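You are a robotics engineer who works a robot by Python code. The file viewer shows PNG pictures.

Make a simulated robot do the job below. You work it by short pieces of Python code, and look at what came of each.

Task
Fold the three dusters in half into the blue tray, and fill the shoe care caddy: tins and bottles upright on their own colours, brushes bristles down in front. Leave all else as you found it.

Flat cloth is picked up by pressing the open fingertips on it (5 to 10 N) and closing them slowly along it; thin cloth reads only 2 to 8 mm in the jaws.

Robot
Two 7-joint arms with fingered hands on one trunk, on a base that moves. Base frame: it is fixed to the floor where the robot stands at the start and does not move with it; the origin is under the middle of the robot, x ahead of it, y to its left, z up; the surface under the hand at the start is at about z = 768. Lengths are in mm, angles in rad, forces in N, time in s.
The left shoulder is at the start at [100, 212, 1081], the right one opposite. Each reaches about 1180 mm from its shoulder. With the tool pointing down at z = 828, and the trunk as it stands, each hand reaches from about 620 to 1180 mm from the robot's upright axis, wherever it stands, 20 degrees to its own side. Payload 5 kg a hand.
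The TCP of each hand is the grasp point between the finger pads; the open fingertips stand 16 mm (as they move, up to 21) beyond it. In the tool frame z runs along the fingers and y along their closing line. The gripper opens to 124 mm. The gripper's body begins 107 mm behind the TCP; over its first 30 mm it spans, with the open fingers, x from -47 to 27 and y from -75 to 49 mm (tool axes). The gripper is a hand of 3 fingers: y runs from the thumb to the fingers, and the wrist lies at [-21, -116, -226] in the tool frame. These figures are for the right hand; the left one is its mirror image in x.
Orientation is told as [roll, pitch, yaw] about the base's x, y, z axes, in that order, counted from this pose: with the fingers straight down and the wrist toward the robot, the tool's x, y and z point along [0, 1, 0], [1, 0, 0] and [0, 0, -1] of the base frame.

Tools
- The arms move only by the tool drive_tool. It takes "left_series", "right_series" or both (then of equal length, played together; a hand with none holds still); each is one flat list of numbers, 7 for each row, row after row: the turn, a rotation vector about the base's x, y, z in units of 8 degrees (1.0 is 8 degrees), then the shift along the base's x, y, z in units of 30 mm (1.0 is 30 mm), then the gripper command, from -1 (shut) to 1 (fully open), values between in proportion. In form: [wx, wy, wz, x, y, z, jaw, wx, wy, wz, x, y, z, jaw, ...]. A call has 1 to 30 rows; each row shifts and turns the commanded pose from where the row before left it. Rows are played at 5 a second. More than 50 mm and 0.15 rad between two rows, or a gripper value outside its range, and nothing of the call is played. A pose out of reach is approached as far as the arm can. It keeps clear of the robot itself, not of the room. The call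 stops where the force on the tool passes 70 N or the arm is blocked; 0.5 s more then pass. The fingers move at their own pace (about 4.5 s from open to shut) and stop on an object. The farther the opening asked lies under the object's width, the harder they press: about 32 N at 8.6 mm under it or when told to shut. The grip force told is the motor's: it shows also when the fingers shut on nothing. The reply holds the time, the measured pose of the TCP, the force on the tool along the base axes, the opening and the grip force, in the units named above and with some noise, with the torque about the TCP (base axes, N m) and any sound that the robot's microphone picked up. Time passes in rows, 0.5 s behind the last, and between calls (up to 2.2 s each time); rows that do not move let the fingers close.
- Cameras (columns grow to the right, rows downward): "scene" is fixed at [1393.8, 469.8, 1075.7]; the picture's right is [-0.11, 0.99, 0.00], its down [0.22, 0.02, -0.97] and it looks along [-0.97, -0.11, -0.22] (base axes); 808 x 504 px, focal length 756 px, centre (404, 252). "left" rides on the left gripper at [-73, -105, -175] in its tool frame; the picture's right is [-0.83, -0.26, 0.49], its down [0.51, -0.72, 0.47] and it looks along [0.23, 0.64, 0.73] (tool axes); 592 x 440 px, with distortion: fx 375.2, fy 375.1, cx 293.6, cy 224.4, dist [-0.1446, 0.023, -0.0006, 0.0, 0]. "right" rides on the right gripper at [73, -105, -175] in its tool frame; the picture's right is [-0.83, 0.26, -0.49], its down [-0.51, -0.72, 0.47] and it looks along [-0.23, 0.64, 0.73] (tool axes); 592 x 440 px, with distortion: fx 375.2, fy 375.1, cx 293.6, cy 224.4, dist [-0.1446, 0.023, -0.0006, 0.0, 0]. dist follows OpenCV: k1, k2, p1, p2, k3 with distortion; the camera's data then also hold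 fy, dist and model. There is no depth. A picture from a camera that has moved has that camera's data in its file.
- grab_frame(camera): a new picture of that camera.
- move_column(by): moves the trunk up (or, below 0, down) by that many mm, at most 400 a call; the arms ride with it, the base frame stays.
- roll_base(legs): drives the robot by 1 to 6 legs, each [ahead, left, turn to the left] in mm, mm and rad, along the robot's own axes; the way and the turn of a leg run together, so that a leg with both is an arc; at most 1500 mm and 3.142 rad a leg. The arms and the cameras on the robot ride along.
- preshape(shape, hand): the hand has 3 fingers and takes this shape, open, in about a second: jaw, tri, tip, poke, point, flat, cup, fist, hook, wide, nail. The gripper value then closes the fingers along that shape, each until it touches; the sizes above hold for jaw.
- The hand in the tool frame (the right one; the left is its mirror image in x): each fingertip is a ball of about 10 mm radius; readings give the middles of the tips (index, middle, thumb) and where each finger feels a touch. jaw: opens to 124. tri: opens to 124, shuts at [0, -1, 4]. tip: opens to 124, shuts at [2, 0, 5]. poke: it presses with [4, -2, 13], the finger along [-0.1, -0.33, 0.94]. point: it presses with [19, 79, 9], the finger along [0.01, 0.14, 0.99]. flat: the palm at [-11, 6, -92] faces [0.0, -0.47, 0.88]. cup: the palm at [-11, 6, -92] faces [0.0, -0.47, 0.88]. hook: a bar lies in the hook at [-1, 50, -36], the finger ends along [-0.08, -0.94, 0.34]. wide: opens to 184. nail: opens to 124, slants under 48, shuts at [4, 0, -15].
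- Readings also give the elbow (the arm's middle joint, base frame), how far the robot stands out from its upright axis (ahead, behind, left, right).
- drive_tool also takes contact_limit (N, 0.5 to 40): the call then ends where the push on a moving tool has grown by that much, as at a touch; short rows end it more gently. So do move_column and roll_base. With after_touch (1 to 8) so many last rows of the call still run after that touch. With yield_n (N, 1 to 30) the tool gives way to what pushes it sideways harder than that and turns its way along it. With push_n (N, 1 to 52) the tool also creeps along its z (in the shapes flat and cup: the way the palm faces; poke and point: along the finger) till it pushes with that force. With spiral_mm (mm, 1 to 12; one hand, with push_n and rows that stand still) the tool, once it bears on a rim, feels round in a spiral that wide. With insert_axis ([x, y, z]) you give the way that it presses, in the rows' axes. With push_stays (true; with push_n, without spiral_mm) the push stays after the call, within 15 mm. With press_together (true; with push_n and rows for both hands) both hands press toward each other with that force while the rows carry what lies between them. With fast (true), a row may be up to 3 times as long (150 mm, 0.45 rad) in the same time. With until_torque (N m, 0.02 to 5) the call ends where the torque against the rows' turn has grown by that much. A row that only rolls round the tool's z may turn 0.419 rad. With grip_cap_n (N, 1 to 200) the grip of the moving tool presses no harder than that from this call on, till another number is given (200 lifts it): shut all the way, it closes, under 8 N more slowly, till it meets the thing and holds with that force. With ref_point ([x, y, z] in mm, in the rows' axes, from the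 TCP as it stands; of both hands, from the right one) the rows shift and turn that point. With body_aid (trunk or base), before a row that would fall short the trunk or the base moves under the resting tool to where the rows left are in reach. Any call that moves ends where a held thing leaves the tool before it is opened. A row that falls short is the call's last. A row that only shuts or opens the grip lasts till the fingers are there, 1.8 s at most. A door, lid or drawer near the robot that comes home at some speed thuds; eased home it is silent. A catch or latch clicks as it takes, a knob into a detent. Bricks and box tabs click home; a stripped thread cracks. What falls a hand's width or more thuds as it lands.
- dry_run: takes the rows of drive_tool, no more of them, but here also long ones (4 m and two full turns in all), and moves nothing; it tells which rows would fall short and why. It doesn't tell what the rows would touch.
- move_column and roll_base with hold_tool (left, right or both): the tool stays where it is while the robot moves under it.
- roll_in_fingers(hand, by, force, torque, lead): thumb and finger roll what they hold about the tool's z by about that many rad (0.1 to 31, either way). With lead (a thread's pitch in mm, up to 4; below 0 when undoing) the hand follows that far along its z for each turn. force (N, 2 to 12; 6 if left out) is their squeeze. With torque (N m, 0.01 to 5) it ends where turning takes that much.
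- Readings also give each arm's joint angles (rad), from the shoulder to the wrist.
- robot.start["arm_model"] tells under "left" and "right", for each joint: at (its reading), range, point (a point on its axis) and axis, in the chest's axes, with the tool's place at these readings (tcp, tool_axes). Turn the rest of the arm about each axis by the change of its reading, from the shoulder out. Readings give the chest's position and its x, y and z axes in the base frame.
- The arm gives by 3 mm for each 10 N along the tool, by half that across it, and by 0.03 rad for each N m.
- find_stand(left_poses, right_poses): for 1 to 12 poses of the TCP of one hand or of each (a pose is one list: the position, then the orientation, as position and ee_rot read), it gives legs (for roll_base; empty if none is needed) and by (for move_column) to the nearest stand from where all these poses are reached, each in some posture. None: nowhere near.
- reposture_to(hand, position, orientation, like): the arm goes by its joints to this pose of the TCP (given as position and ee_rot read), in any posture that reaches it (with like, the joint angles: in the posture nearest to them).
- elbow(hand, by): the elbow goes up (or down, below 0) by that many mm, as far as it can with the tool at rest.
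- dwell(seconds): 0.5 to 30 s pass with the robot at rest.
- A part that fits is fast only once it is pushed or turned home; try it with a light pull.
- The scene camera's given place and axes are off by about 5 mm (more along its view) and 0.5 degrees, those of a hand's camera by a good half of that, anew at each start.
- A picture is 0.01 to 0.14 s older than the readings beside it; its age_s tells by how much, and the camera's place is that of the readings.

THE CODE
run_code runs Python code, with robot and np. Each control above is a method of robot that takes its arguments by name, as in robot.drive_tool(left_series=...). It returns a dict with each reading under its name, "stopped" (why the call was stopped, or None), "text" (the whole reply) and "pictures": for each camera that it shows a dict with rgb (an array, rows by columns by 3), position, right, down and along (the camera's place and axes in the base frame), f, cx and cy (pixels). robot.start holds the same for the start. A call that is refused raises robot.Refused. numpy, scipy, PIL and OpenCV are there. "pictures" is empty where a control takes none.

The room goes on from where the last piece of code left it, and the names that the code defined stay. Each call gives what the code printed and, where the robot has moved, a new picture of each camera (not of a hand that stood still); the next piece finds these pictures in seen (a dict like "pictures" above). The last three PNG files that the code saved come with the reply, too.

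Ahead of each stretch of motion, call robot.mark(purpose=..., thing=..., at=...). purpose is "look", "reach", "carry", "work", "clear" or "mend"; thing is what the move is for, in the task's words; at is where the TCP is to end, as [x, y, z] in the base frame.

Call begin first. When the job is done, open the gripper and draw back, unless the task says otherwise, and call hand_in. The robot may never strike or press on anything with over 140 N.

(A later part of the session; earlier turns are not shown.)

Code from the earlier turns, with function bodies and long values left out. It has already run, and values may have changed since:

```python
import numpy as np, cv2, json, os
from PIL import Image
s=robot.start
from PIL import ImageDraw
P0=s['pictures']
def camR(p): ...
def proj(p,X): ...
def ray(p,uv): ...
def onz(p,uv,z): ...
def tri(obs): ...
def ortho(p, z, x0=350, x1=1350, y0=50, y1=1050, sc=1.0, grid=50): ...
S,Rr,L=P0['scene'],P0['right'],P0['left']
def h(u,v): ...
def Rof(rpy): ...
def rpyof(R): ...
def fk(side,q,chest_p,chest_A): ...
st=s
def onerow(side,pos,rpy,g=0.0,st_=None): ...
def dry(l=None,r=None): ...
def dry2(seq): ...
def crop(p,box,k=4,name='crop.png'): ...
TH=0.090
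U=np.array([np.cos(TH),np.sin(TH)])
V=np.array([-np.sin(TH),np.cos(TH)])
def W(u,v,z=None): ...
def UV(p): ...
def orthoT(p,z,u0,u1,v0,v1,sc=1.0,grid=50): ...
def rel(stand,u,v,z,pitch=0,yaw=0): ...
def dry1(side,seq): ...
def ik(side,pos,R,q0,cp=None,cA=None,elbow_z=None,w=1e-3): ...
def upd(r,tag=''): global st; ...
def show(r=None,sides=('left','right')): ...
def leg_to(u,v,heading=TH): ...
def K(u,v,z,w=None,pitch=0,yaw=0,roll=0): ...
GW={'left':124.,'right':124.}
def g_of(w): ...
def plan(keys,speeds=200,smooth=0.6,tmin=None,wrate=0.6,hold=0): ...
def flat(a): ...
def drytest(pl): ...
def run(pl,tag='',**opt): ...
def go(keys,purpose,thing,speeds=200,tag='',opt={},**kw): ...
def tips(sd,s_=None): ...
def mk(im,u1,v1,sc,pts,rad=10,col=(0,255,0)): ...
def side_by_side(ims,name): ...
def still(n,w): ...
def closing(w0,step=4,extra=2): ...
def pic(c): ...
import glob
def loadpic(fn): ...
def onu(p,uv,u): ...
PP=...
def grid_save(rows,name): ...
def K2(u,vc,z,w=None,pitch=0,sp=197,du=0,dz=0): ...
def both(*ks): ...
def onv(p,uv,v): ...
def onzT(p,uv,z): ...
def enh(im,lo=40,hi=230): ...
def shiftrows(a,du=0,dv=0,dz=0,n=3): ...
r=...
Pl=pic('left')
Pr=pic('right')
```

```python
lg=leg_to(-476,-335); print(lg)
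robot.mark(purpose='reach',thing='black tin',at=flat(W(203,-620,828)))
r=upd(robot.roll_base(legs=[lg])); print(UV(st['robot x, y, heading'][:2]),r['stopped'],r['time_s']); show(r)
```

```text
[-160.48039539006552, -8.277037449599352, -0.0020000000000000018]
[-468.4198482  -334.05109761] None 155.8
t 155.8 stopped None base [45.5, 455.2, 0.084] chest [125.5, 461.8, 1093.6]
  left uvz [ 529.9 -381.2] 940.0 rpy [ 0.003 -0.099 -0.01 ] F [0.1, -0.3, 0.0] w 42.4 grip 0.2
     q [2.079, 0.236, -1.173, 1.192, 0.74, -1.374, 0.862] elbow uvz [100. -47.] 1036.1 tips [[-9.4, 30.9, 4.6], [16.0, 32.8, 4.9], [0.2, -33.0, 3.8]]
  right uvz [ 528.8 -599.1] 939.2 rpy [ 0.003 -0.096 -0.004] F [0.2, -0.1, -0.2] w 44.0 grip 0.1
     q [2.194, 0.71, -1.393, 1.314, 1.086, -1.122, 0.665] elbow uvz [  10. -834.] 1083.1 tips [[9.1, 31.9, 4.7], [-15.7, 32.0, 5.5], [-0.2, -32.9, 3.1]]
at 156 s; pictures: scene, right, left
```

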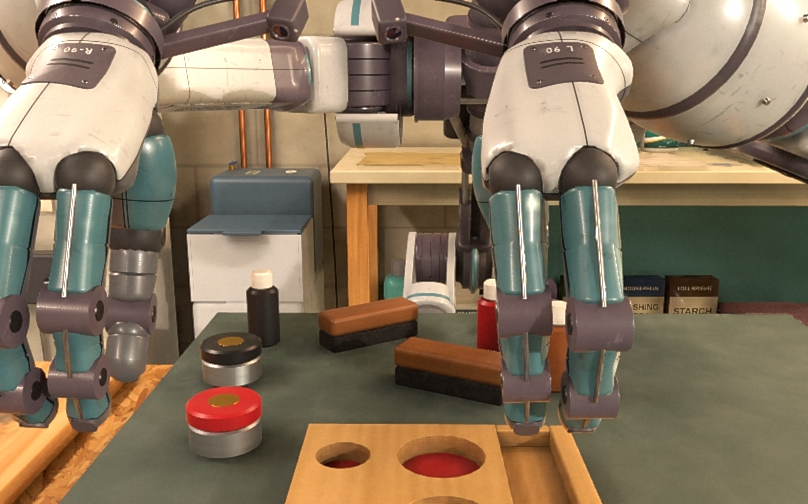

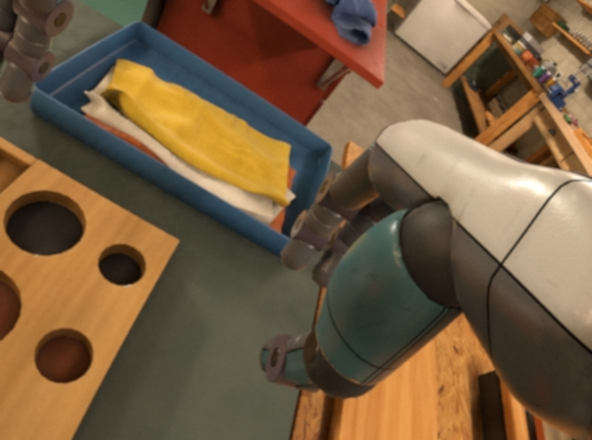

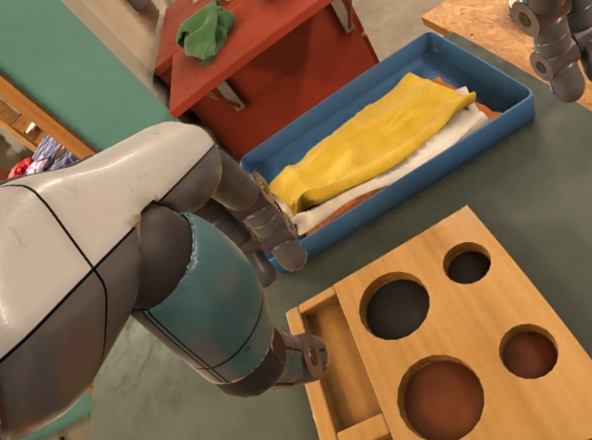

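```python
PP['back_left']=dict(seen['left']); PP['back_right']=dict(seen['right']); PP['scene']=S; ST_back=dict(st)
for f in sorted(glob.glob('pics/*.png')):
    if 'scene' not in f and int(f[5:8])>54:
        j=json.load(open(f[:-4]+'.json')); print(f[5:-4],UV(j['position']).round(0),j['position'][2],end=' | ')
grid_save([[orthoT(PP[n],822,330,650,-560,-300,2) for n in ('000_left','000_right','scene')],[orthoT(PP[n],822,330,650,-560,-300,2) for n in ('035_left','back_left','back_right')]],'both.png')
```

```text
057_left [ 443. -360.] 1116.7 | 057_right [ 443. -411.] 1119.2 | 059_left [ 599. -456.] 1118.0 | 059_right [ 599. -507.] 1119.8 | 062_left [ 595. -456.] 975.8 | 062_right [ 575. -506.] 975.1 | 065_left [ 567. -445.] 1098.7 | 065_right [ 567. -518.] 1099.7 | 068_left [ 561. -437.] 1102.4 | 068_right [ 567. -518.] 1099.7 | 069_right [ 567. -518.] 1099.7 | 072_left [ 346. -126.] 1006.2 | 072_right [ 341. -179.] 1006.8 | 074_left [ 346. -126.] 995.1 | 074_right [ 335. -180.] 994.3 | 076_left [ 346. -126.] 993.1 | 076_right [ 337. -181.] 993.1 | 079_left [ 348. -127.] 1039.8 | 079_right [ 339. -179.] 1040.6 | 082_right [ 339. -179.] 1040.3 | 083_left [ 346. -128.] 1014.5 | 084_left [ 346. -128.] 1014.5 | 084_right [ 339. -179.] 1040.3 | 088_left [ 344. -127.] 1090.9 | 088_right [ 341. -178.] 1090.6 | 091_left [ 628. -456.] 1103.0 | 091_right [ 627. -507.] 1103.6 | 094_left [ 560. -458.] 924.8 | 094_right [ 561. -510.] 922.8 | 097_left [ 564. -442.] 1097.8 | 097_right [ 565. -514.] 1099.7 | 100_left [ 564. -443.] 1098.3 | 101_left [ 564. -443.] 1098.3 | 101_right [ 654. -515.] 993.3 | 104_left [ 564. -442.] 1098.3 | 105_right [ 631. -518.] 991.0 | 106_left [ 564. -442.] 1098.3 | 106_right [ 631. -518.] 991.0 | 109_left [ 564. -442.] 1098.2 | 110_right [ 577. -517.] 1098.9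 | 111_left [ 564. -442.] 1098.2 | 111_right [ 577. -517.] 1098.9 | 115_left [ 638. -121.] 1008.2 | 115_right [ 634. -177.] 1008.4 | 117_left [ 633. -120.] 993.4 | 117_right [ 627. -175.] 993.1 | 120_left [ 636. -121.] 1026.7 | 120_right [ 631. -178.] 1035.4 | 124_right [ 631. -178.] 1036.1 | 125_left [ 633. -128.] 995.7 | 126_left [ 633. -128.] 995.7 | 126_right [ 631. -178.] 1036.1 | 129_right [ 633. -177.] 1056.1 | 130_left [ 633. -127.] 1053.0 | 131_left [ 633. -127.] 1053.0 | 131_right [ 633. -177.] 1056.1 | 134_left [ 657. -459.] 1073.3 | 134_right [ 656. -509.] 1072.4 | 137_left [ 552. -460.] 927.4 | 137_right [ 552. -508.] 927.3 | 140_left [ 565. -443.] 1105.5 | 141_right [ 567. -515.] 1105.6 | 142_left [ 565. -443.] 1105.5 | 142_right [ 567. -515.] 1105.6 | 144_left [ 407. -454.] 1104.5 | 144_right [ 408. -526.] 1104.7 |
at 156 s; pictures: both.png
```

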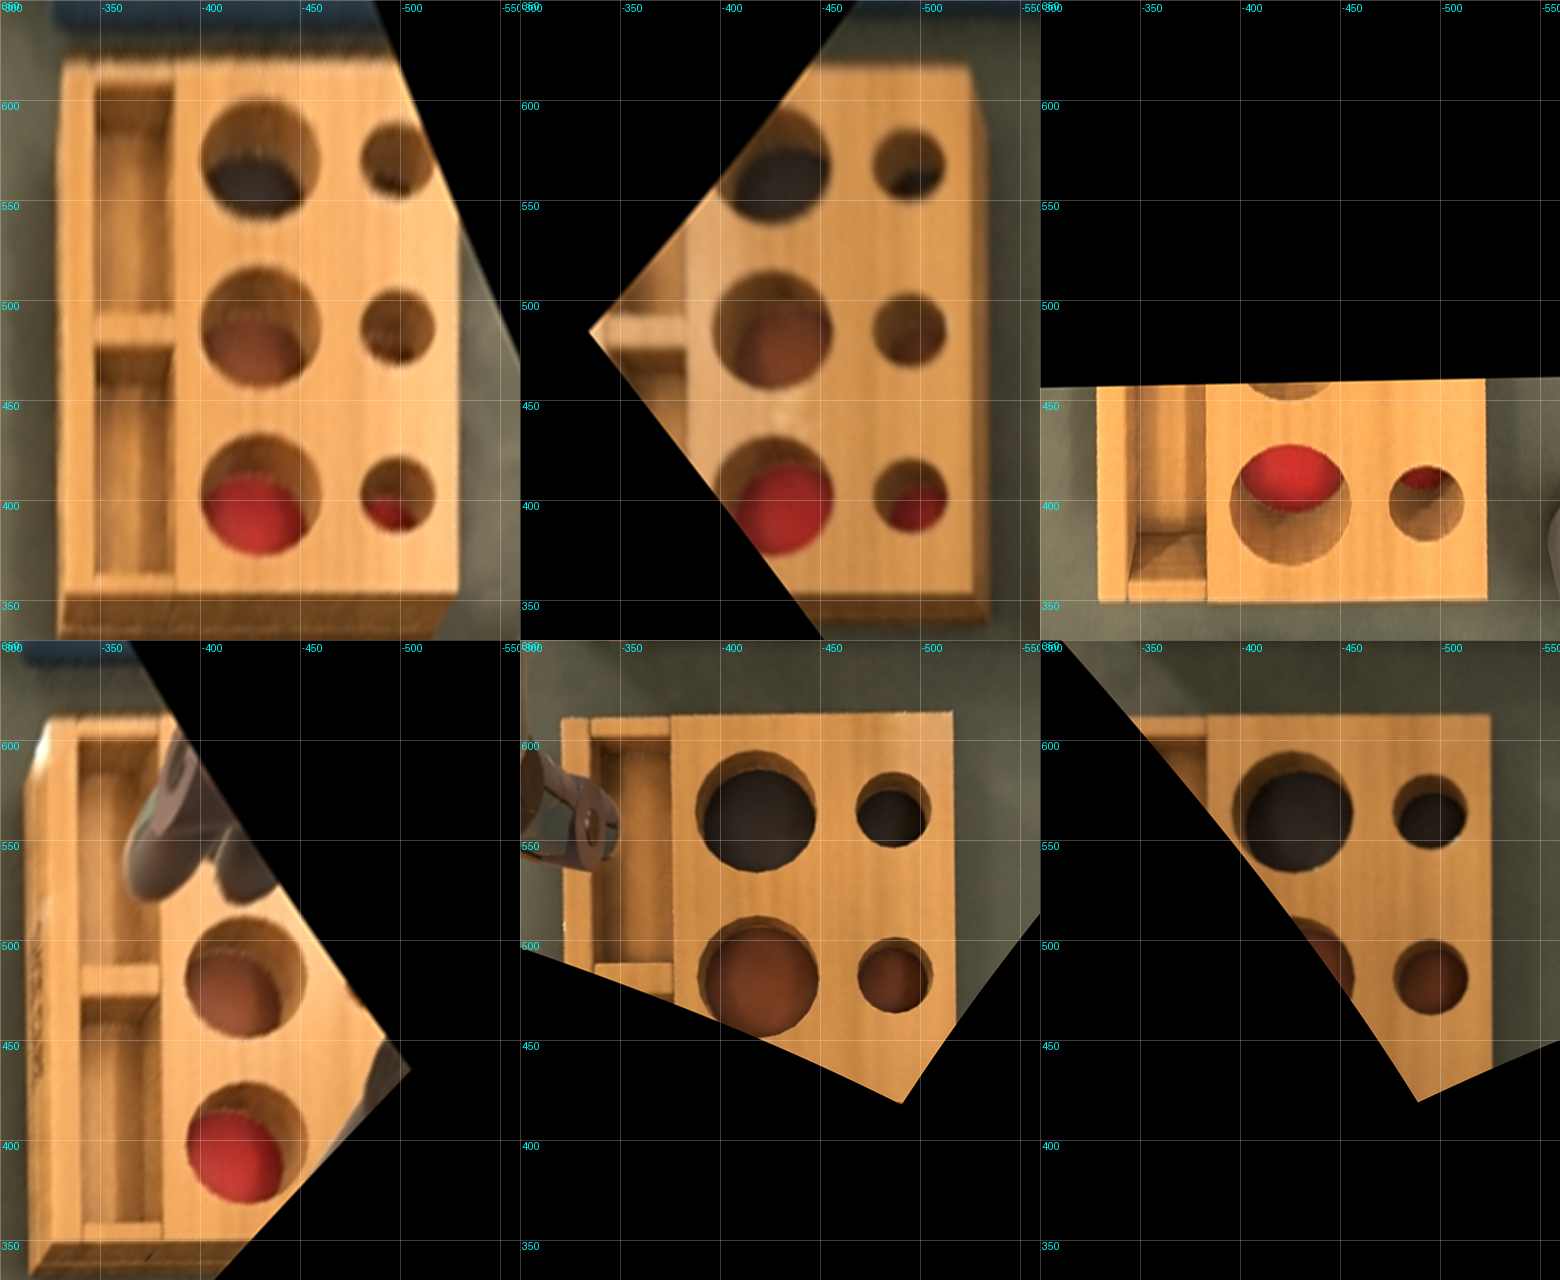

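```python
grid_save([[orthoT(PP[n],835,20,380,-670,-280,2) for n in ('000_left','scene')],[orthoT(PP[n],835,20,380,-670,-280,2) for n in ('033_left','000_right')]],'both.png')
crop(S,(170,255,590,470),4,'c1.png')
```

```text
at 156 s; pictures: both.png, c1.png
```

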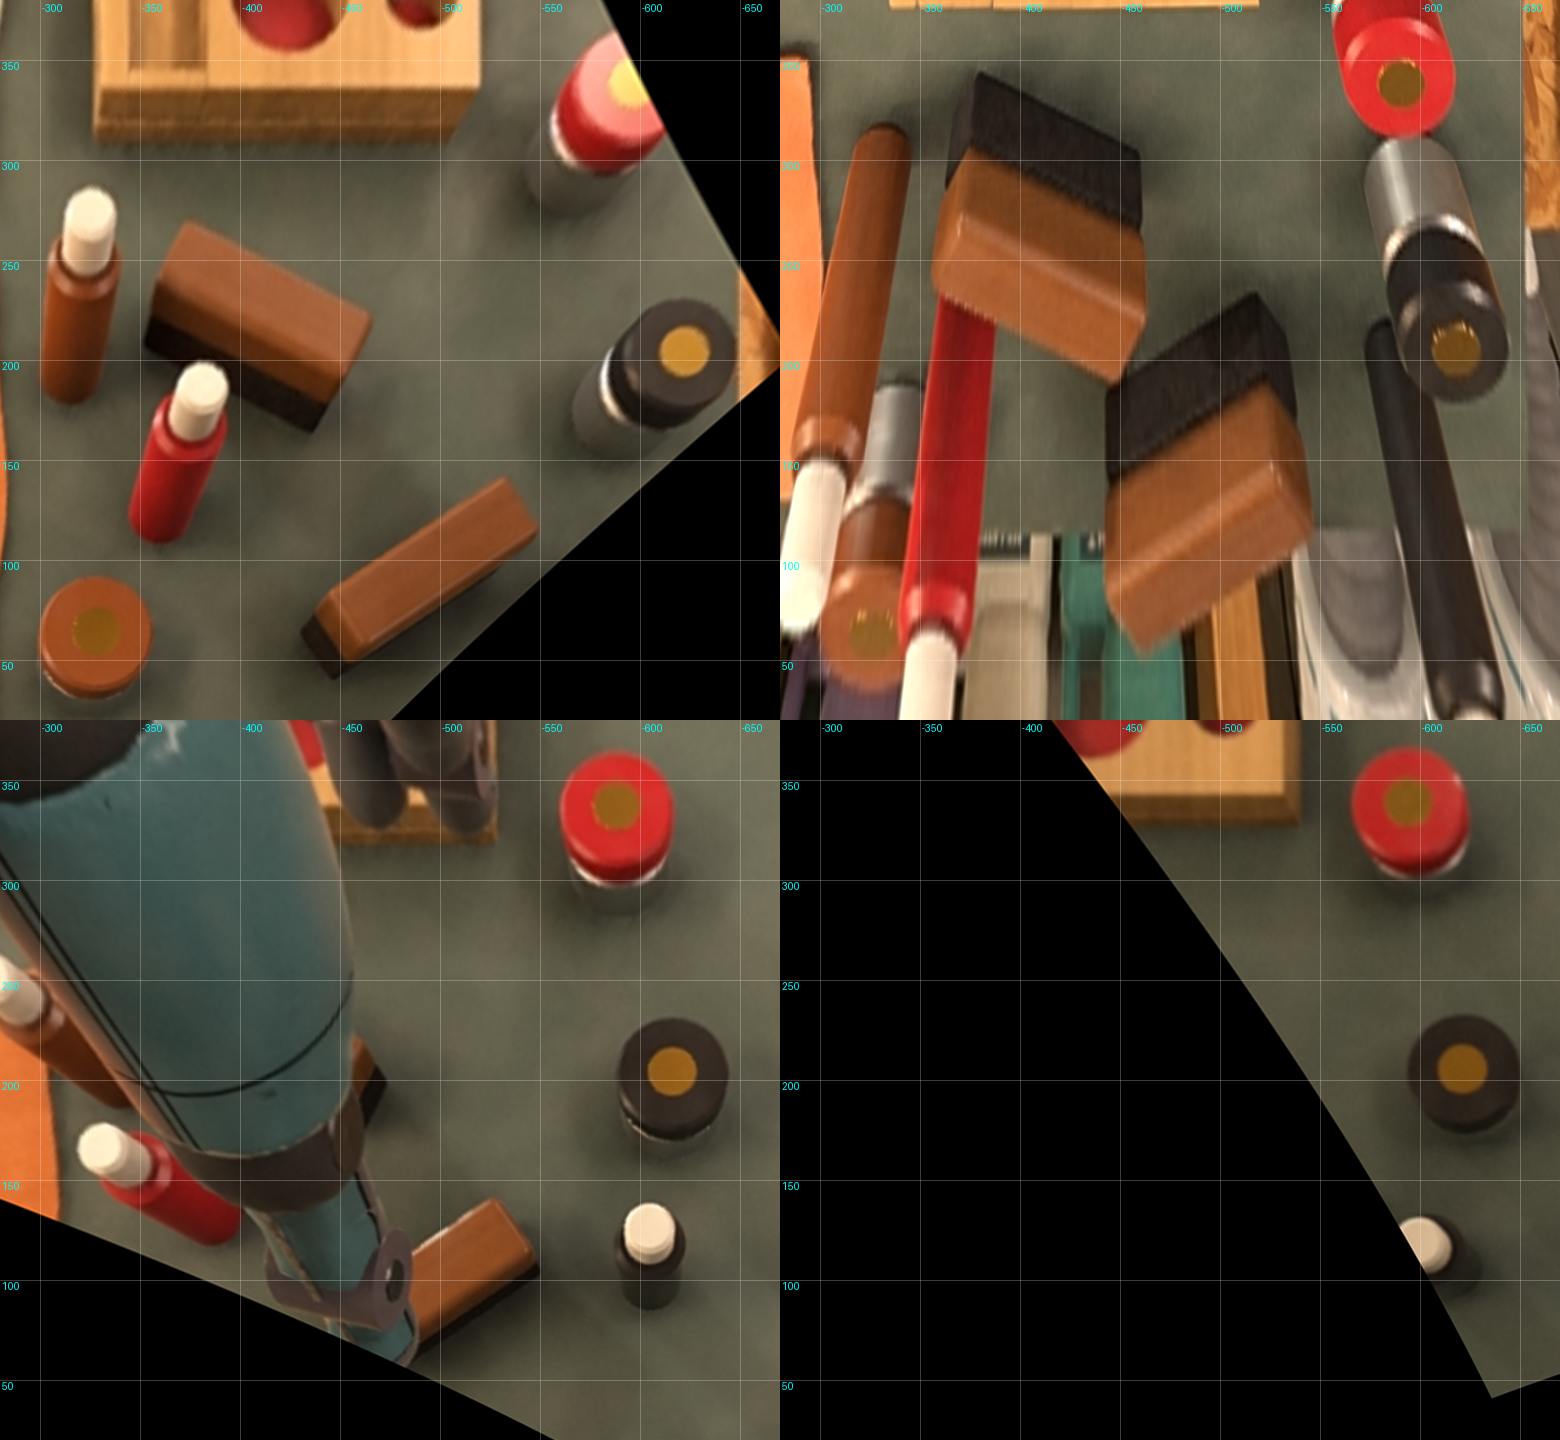

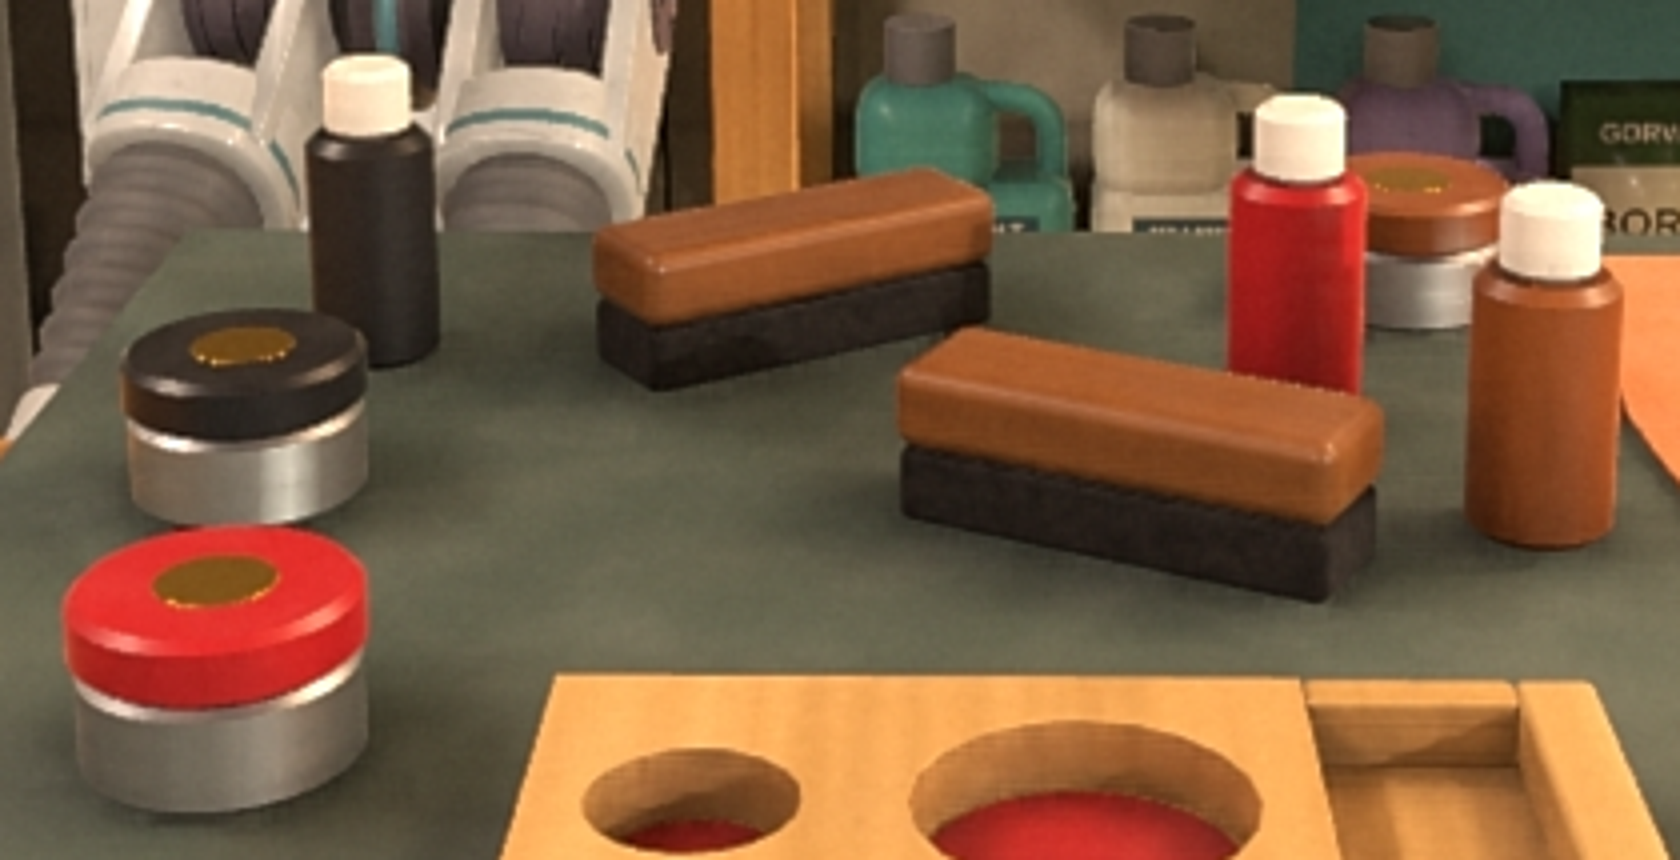

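```python
HB={'black':(564.5,-426),'brown':(481.7,-426.3),'red':(399,-426.7)}
HS={'black':(564.5,-495),'brown':(481.7,-495.2),'red':(399,-495.5)}
def cam_in_tool(p,sd,s_):
    Rt=Rof(s_[sd+'_ee_rot']); return Rt.T@(p['position']-s_[sd+'_position']), camR(p)@Rt
CT={sd:cam_in_tool(P0[sd],sd,s) for sd in ('left','right')}
def fakecam(sd,k):
    t,Rc=CT[sd]; M=Rc@k['R'].T; p=dict(P0[sd]); p.update(position=k['p']+k['R']@t,right=M[0],down=M[1],along=M[2]); return p
ptsC=[W(*HB[c],822) for c in HB]+[W(*HS[c],822) for c in HS]+[W(360,-364,822),W(603,-364,822),W(399,-495,885),W(564,-495,885)]
for k in (K(470,-150,950,pitch=-.35,yaw=-1.3),K(500,-150,950,pitch=-.35,yaw=-1.2),K(440,-150,950,pitch=-.3,yaw=-.9),K(480,-140,950,pitch=-.2,yaw=-.9)):
    print(proj(fakecam('left',k),ptsC)[0].round(0).tolist())
def TCPfor(u,v,yaw,xo=-3.): return u+xo*np.sin(yaw), v-xo*np.cos(yaw)
kl=K(480,-140,950,pitch=-.25,yaw=-1.0)
print(proj(fakecam('left',kl),ptsC)[0].round(0).tolist())
kr=K(*TCPfor(205,-620,.5),885,78,yaw=.5)
print(proj(fakecam('right',kr),[W(205,-620,835)])[0])
print(drytest(plan({'left':[kl],'right':[kr]},200)))
```

```text
[[316.0, 218.0], [370.0, 196.0], [430.0, 170.0], [321.0, 191.0], [369.0, 168.0], [423.0, 144.0], [472.0, 186.0], [287.0, 258.0], [403.0, 106.0], [299.0, 159.0]]
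[[353.0, 201.0], [411.0, 179.0], [477.0, 155.0], [358.0, 172.0], [411.0, 151.0], [470.0, 127.0], [524.0, 175.0], [321.0, 240.0], [452.0, 86.0], [337.0, 138.0]]
[[366.0, 173.0], [423.0, 163.0], [493.0, 152.0], [381.0, 142.0], [435.0, 129.0], [499.0, 115.0], [526.0, 187.0], [327.0, 209.0], [483.0, 70.0], [362.0, 106.0]]
[[382.0, 144.0], [446.0, 133.0], [521.0, 122.0], [395.0, 110.0], [454.0, 97.0], [523.0, 84.0], [562.0, 160.0], [342.0, 182.0], [512.0, 36.0], [377.0, 72.0]]
[[368.0, 162.0], [428.0, 148.0], [499.0, 131.0], [378.0, 130.0], [434.0, 115.0], [498.0, 97.0], [541.0, 162.0], [331.0, 200.0], [484.0, 52.0], [358.0, 95.0]]
[[262.6003801 326.3217975]]
every row is in reach
at 156 s; pictures: scene
```

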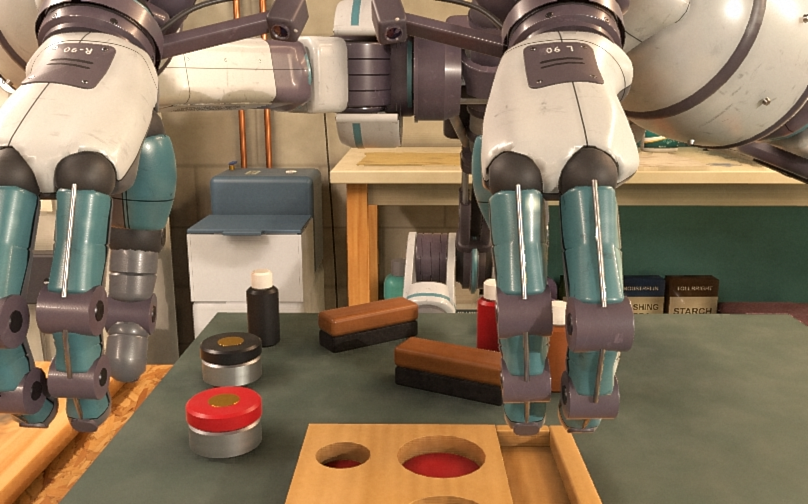

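```python
kl=K(480,-140,950,None,pitch=-.25,yaw=-1.0)
r=go({'right':[kr],'left':[kl]},'reach','black tin',speeds=200,smooth=0.7)
show(r)
```

```text
t 158.6 stopped None base [45.4, 455.2, 0.084] chest [124.2, 461.5, 1095.2]
  left uvz [ 478.9 -140. ] 950.8 rpy [-0.003 -0.252 -0.994] F [-0.1, -0.2, -0.1] w 42.4 grip 0.0
     q [1.902, 0.665, -0.866, 1.236, 1.634, -1.194, -0.583] elbow uvz [ 12. 149.] 988.0 tips [[-8.3, 31.3, 5.2], [16.0, 32.8, 4.9], [0.2, -33.0, 3.8]]
  right uvz [ 203.1 -617.6] 885.9 rpy [-0.004 -0.002  0.495] F [-0.1, -0.1, 0.0] w 77.2 grip 0.1
     q [2.073, 1.281, -1.354, 2.136, 1.344, -1.063, 0.403] elbow uvz [-207. -996.] 1068.9 tips [[8.7, 48.6, 5.3], [-15.3, 49.3, 5.1], [0.3, -50.3, 2.8]]
at 159 s; pictures: scene, right, left
```

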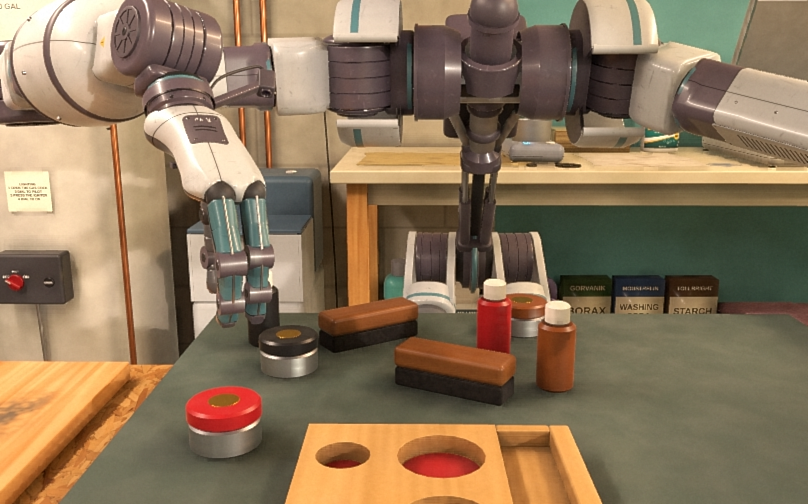

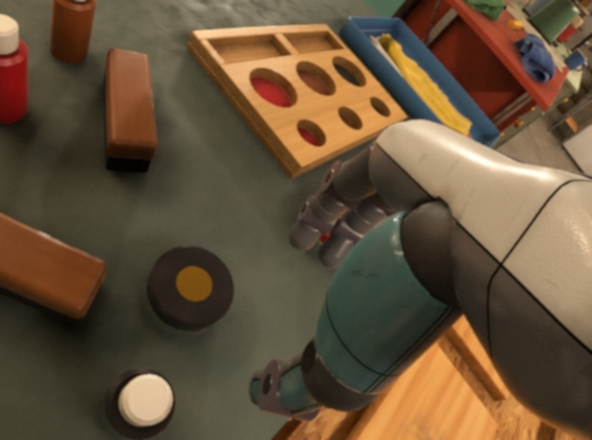

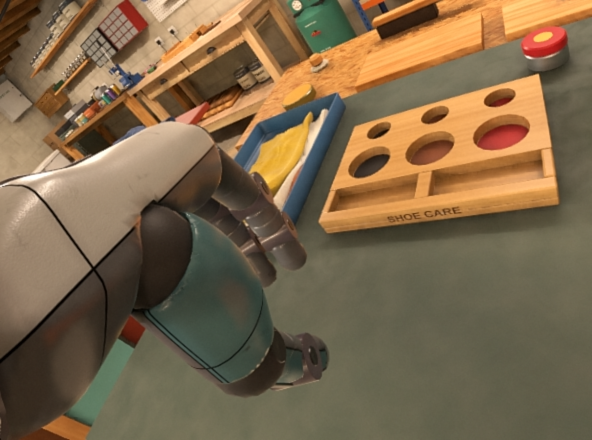

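```python
def blob(p,z,uv0,cond,rad=22,sc=4):
    im=np.array(orthoT(p,z,uv0[0]-rad,uv0[0]+rad,uv0[1]-rad,uv0[1]+rad,sc,grid=0)).astype(float)
    m=cond(im[...,0],im[...,1],im[...,2]).astype(np.uint8)
    n,lab,stt,cen=cv2.connectedComponentsWithStats(m)
    i=1+np.argmax(stt[1:,4]); cx,cy=cen[i]
    return np.array([uv0[0]+rad-(cy+.5)/sc,uv0[1]+rad-(cx+.5)/sc]).round(1), round(2*np.sqrt(stt[i,4]/np.pi)/sc,1)
print(onzT(seen['right'],(194,283),835),onzT(seen['scene'],(289,334),835))
print(tri([(seen['right'],(194,283.5)),(seen['scene'],(288.5,334.5))]))
grid_save([[orthoT(seen[n],835,20,400,-670,-280,2) for n in ('right','scene')],[orthoT(seen[n],822,330,650,-560,-300,2.5) for n in ('right','left')]],'both.png')
d=np.abs(seen['scene']['rgb'].astype(int)-S['rgb'].astype(int)).max(-1); Image.fromarray(np.clip(d*4,0,255).astype(np.uint8)).save('diff.png')
```

```text
[ 183.3 -570.1] [ 184.4 -566.2]
(array([715.7, 280.2, 833.9]), [1.6, 1.6])
at 159 s; pictures: both.png, diff.png
```

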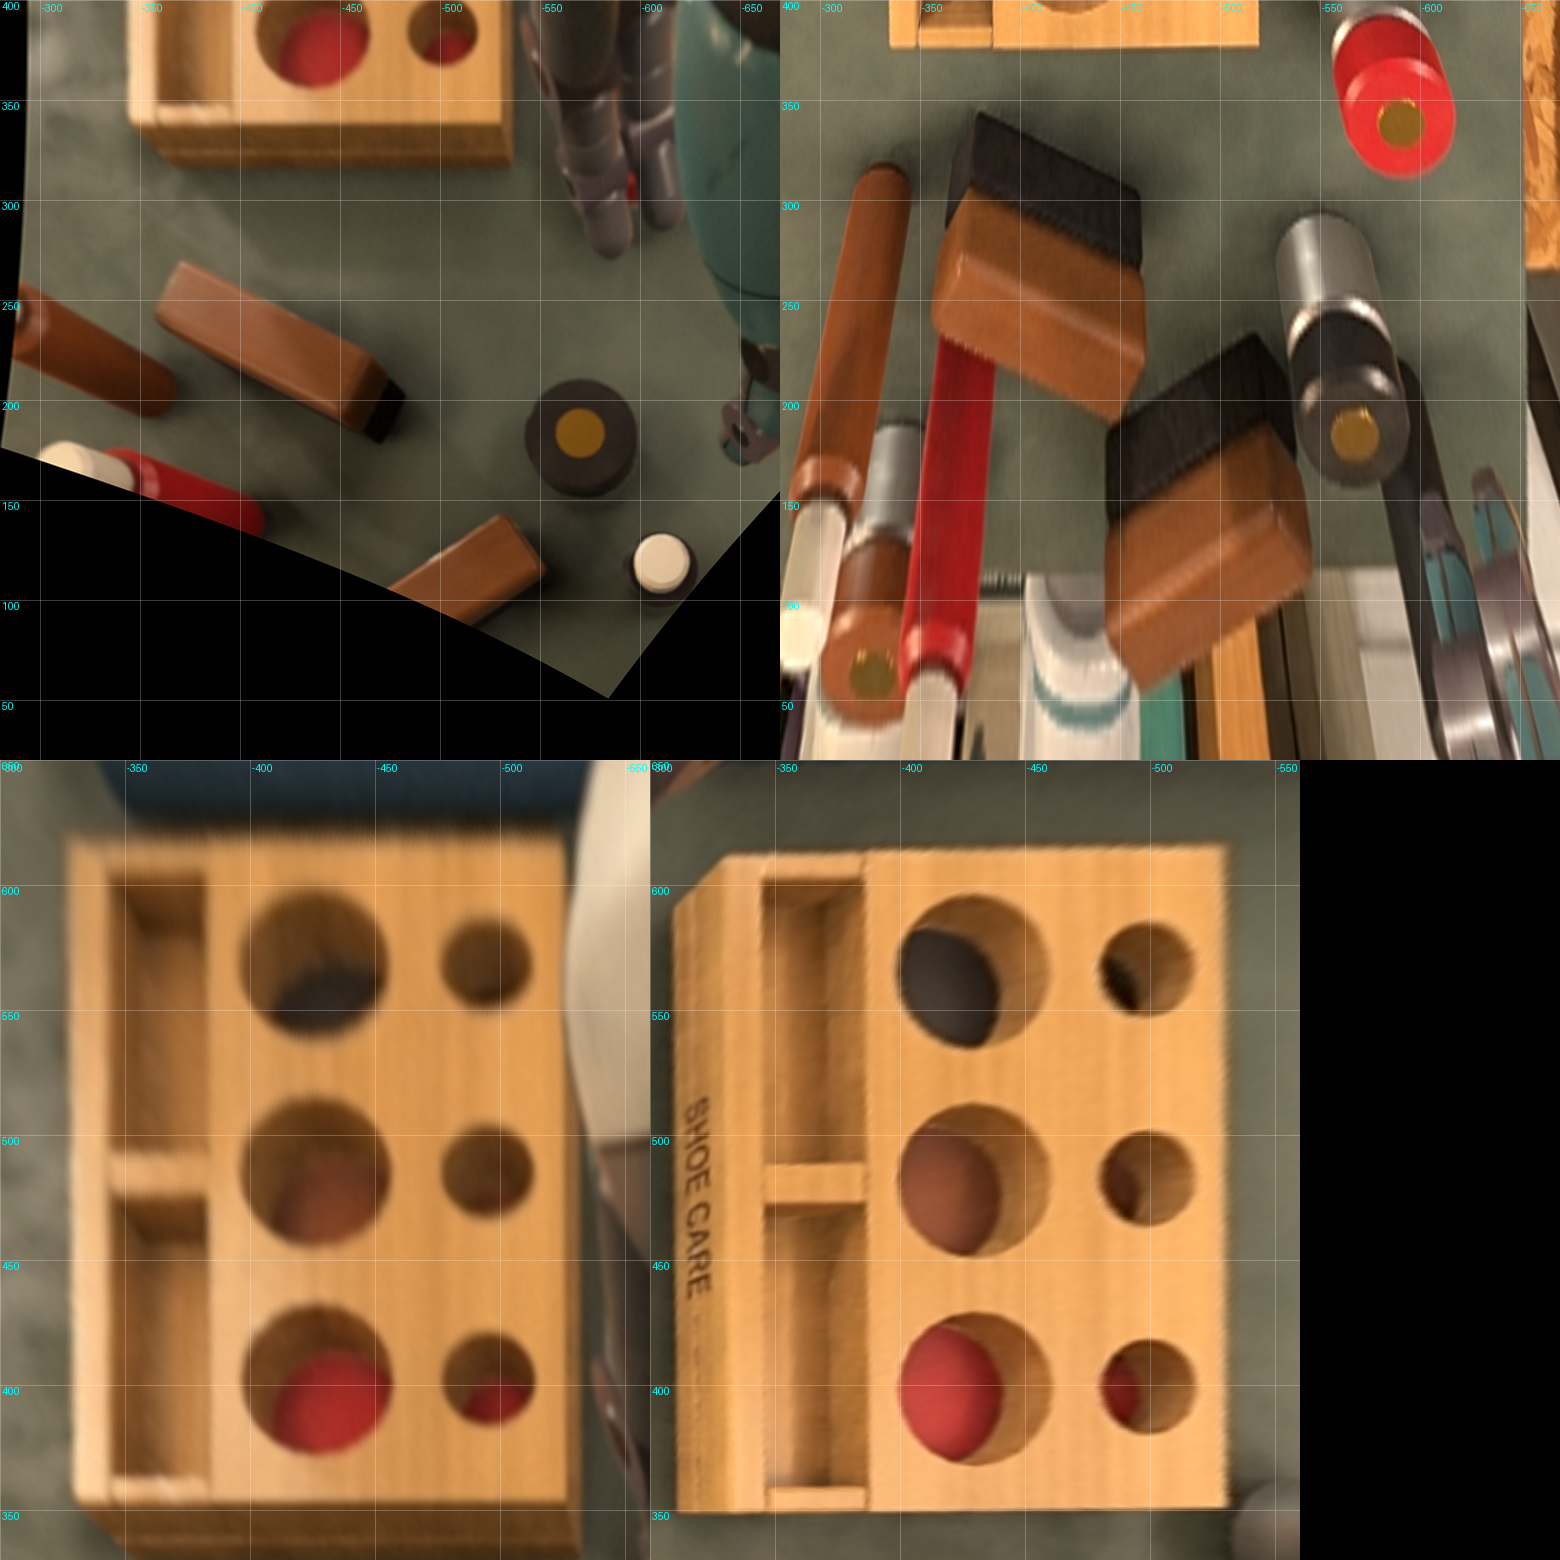

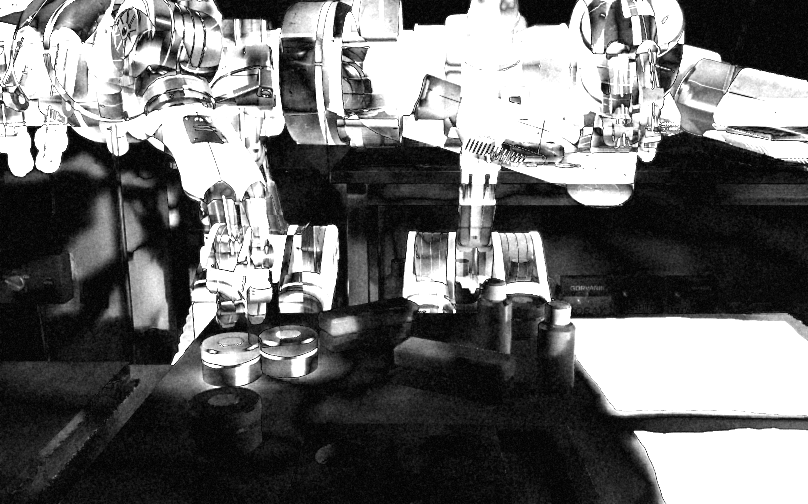

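```python
yw=1.15; tu,tv=TCPfor(183.3,-570.1,yw)
r=go({'right':[K(tu,tv,872,78,yaw=yw),K(tu,tv,833,78,yaw=yw)]},'reach','black tin',speeds=[120,60],smooth=0.5,wrate=0.7)
show(r,['right'])
```

```text
t 161.2 stopped None base [45.4, 455.2, 0.084] chest [124.3, 461.8, 1093.5]
  right uvz [ 180.5 -568.6] 832.4 rpy [0.005 0.002 1.154] F [-0.2, 0.2, 0.2] w 77.2 grip 0.0
     q [1.988, 1.197, -1.363, 2.032, 1.744, -1.007, -0.401] elbow uvz [-174. -980.] 1044.0 tips [[8.7, 48.6, 5.3], [-15.3, 49.3, 5.1], [0.3, -50.3, 2.8]]
at 161 s; pictures: scene, right
```

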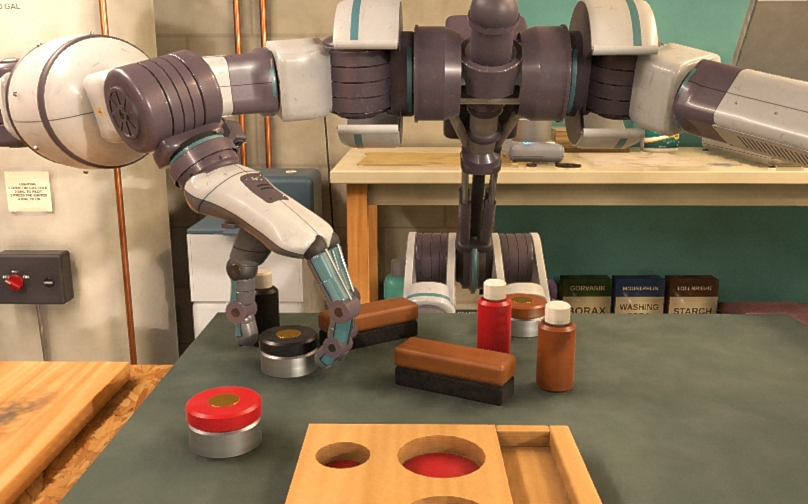

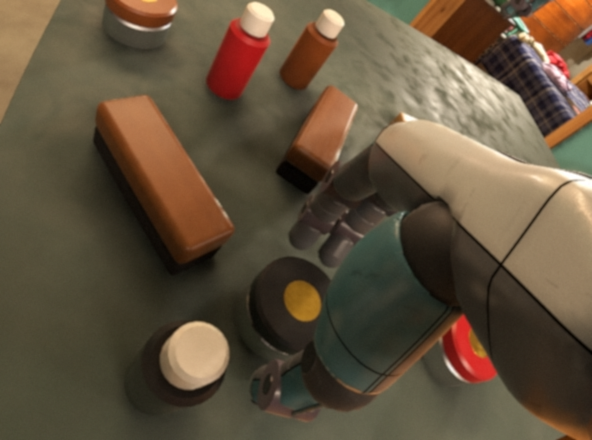

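```python
def intool(X,sd='right'): return (Rof(st[sd+'_ee_rot']).T@(np.asarray(X)-st[sd+'_position'])).round(1)
gold=lambda r,g,b:(r>b+55)&(g>b+35)&(g>0.5*r)
c,dm=blob(seen['right'],835,(183,-570),gold); print(c,dm,intool(W(*c,835)))
def overlay(p,pts,box,k=6,name='c1.png',rad=None,lines=()):
    im=Image.fromarray(p['rgb']).crop(box); im=im.resize((im.width*k,im.height*k),Image.BICUBIC); d=ImageDraw.Draw(im)
    for X in pts:
        q,dep=proj(p,X); x,y=(q+.5-box[:2])*k; rr=(rad*p['f']/dep*k) if rad else 3
        d.ellipse([x-rr,y-rr,x+rr,y+rr],outline=(0,255,0))
    for Ln,col in lines:
        q=(proj(p,Ln)[0]+.5-box[:2])*k; d.line([tuple(a) for a in q],fill=col)
    if name: im.save(name)
    return im
side_by_side([overlay(seen['scene'],tips('right'),(210,280,370,400),5,None,10),overlay(seen['right'],tips('right'),(220,200,380,430),4,None,10)],'c1.png')
```

```text
[ 183.3 -568.7] 24.7 [-2.6  1.1 -2.6]
at 161 s; pictures: c1.png
```

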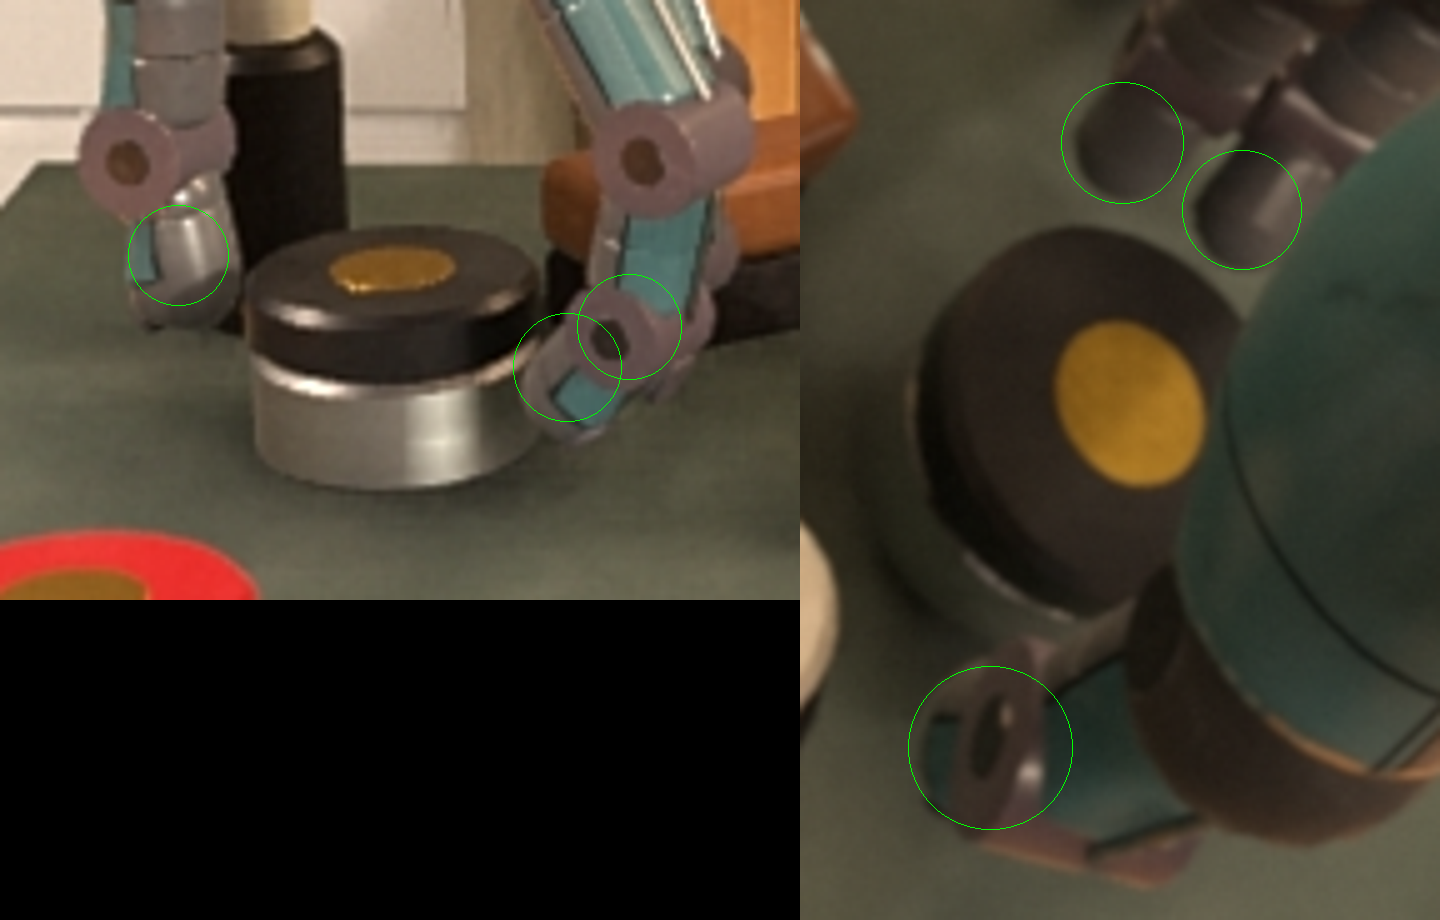

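```python
def grip(sd,cap,thing,dz=0,du=0,dv=0):
    robot.mark(purpose='reach',thing=thing,at=flat(np.array(st[sd+'_position'])+np.r_[du*U+dv*V,dz]))
    rows=still(1,0)
    if dz or du or dv: rows=np.r_[shiftrows(still(2,GW[sd]-6),du,dv,dz,n=2),rows]
    return run({sd:rows},grip_cap_n=cap)
r=grip('right',12,'black tin',dz=2.5); show(r,['right'])
```

```text
t 163.5 stopped None base [45.4, 455.2, 0.084] chest [124.5, 461.8, 1093.5]
  right uvz [ 180.6 -568.6] 834.7 rpy [0.005 0.002 1.154] F [-0.4, 0.1, 0.0] w 48.9 grip 12.4
     q [1.99, 1.197, -1.361, 2.032, 1.745, -1.011, -0.401] elbow uvz [-174. -980.] 1044.0 tips [[9.1, 31.9, 4.8], [-15.8, 30.6, 4.0], [0.5, -37.4, 3.1]]
   right_touch [[5.2, 25.6, 4.9], [-11.8, 23.4, 4.5], [1.4, -30.8, 2.7]]
at 163 s; pictures: scene, right
```

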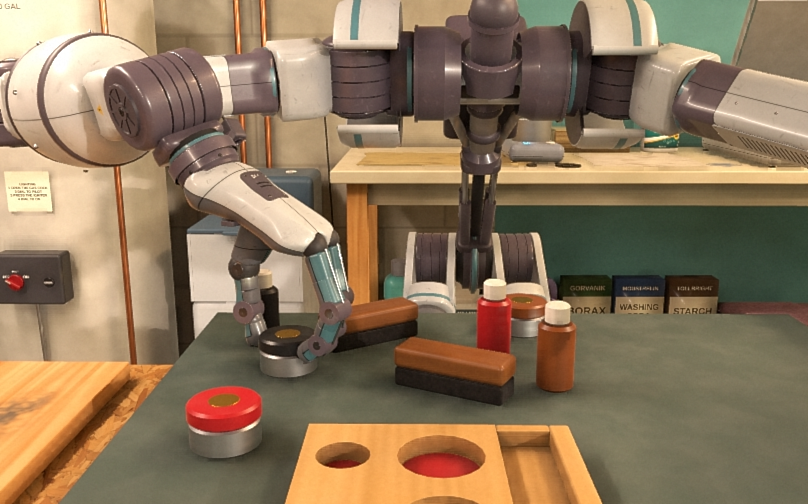

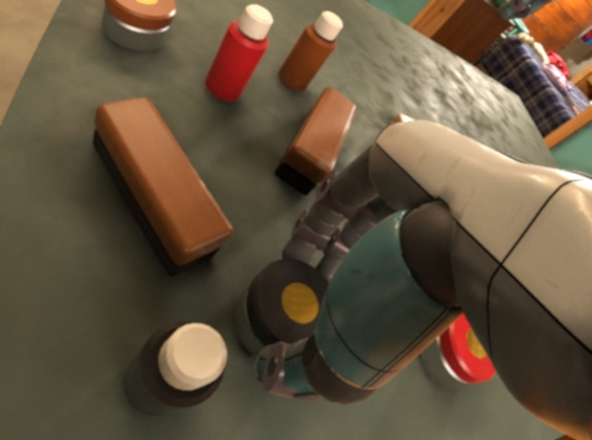

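```python
c,dm=blob(seen['right'],835,(183,-570),gold); off=intool(W(*c,835)); print(c,dm,off)
def tcp_at(target_uv,off,yaw):
    Rt=Rof([0,0,TH+yaw]); d=Rt@np.array([off[0],off[1],0]); return UV(W(*target_uv)-d[:2])
yw=.5; t=tcp_at(HB['black'],off,yw); print(t)
r=go({'right':[K(183,-567,885,0,yaw=1.15),K(t[0]-25,t[1]-9,888,0,yaw=yw+.03),K(*t,866,0,yaw=yw)]},'carry','black tin',speeds=[100,200,80],smooth=0.7)
show(r,['right'])
Pl=pic('left'); crop(Pl,(300,60,500,260),5,'c1.png')
```

```text
[ 183.  -569.2] 24.3 [-2.4  0.4 -0.3]
[ 562.99834568 -424.08557207]
t 167.4 stopped None base [45.4, 455.2, 0.084] chest [124.5, 462.1, 1093.4]
  right uvz [ 563.4 -424. ] 866.5 rpy [-0.002  0.005  0.502] F [-0.3, 0.1, -0.7] w 47.5 grip 11.7
     q [2.157, 0.394, -1.431, 0.965, 1.424, -1.004, 0.065] elbow uvz [  79. -700.] 1064.1 tips [[9.1, 31.9, 4.8], [-15.5, 30.2, 5.0], [-0.5, -38.1, 2.9]]
   right_touch [[6.2, 26.1, 5.1], [-12.6, 23.7, 5.3], [-0.3, -30.5, 2.1]]
at 167 s; pictures: scene, right, c1.png
```

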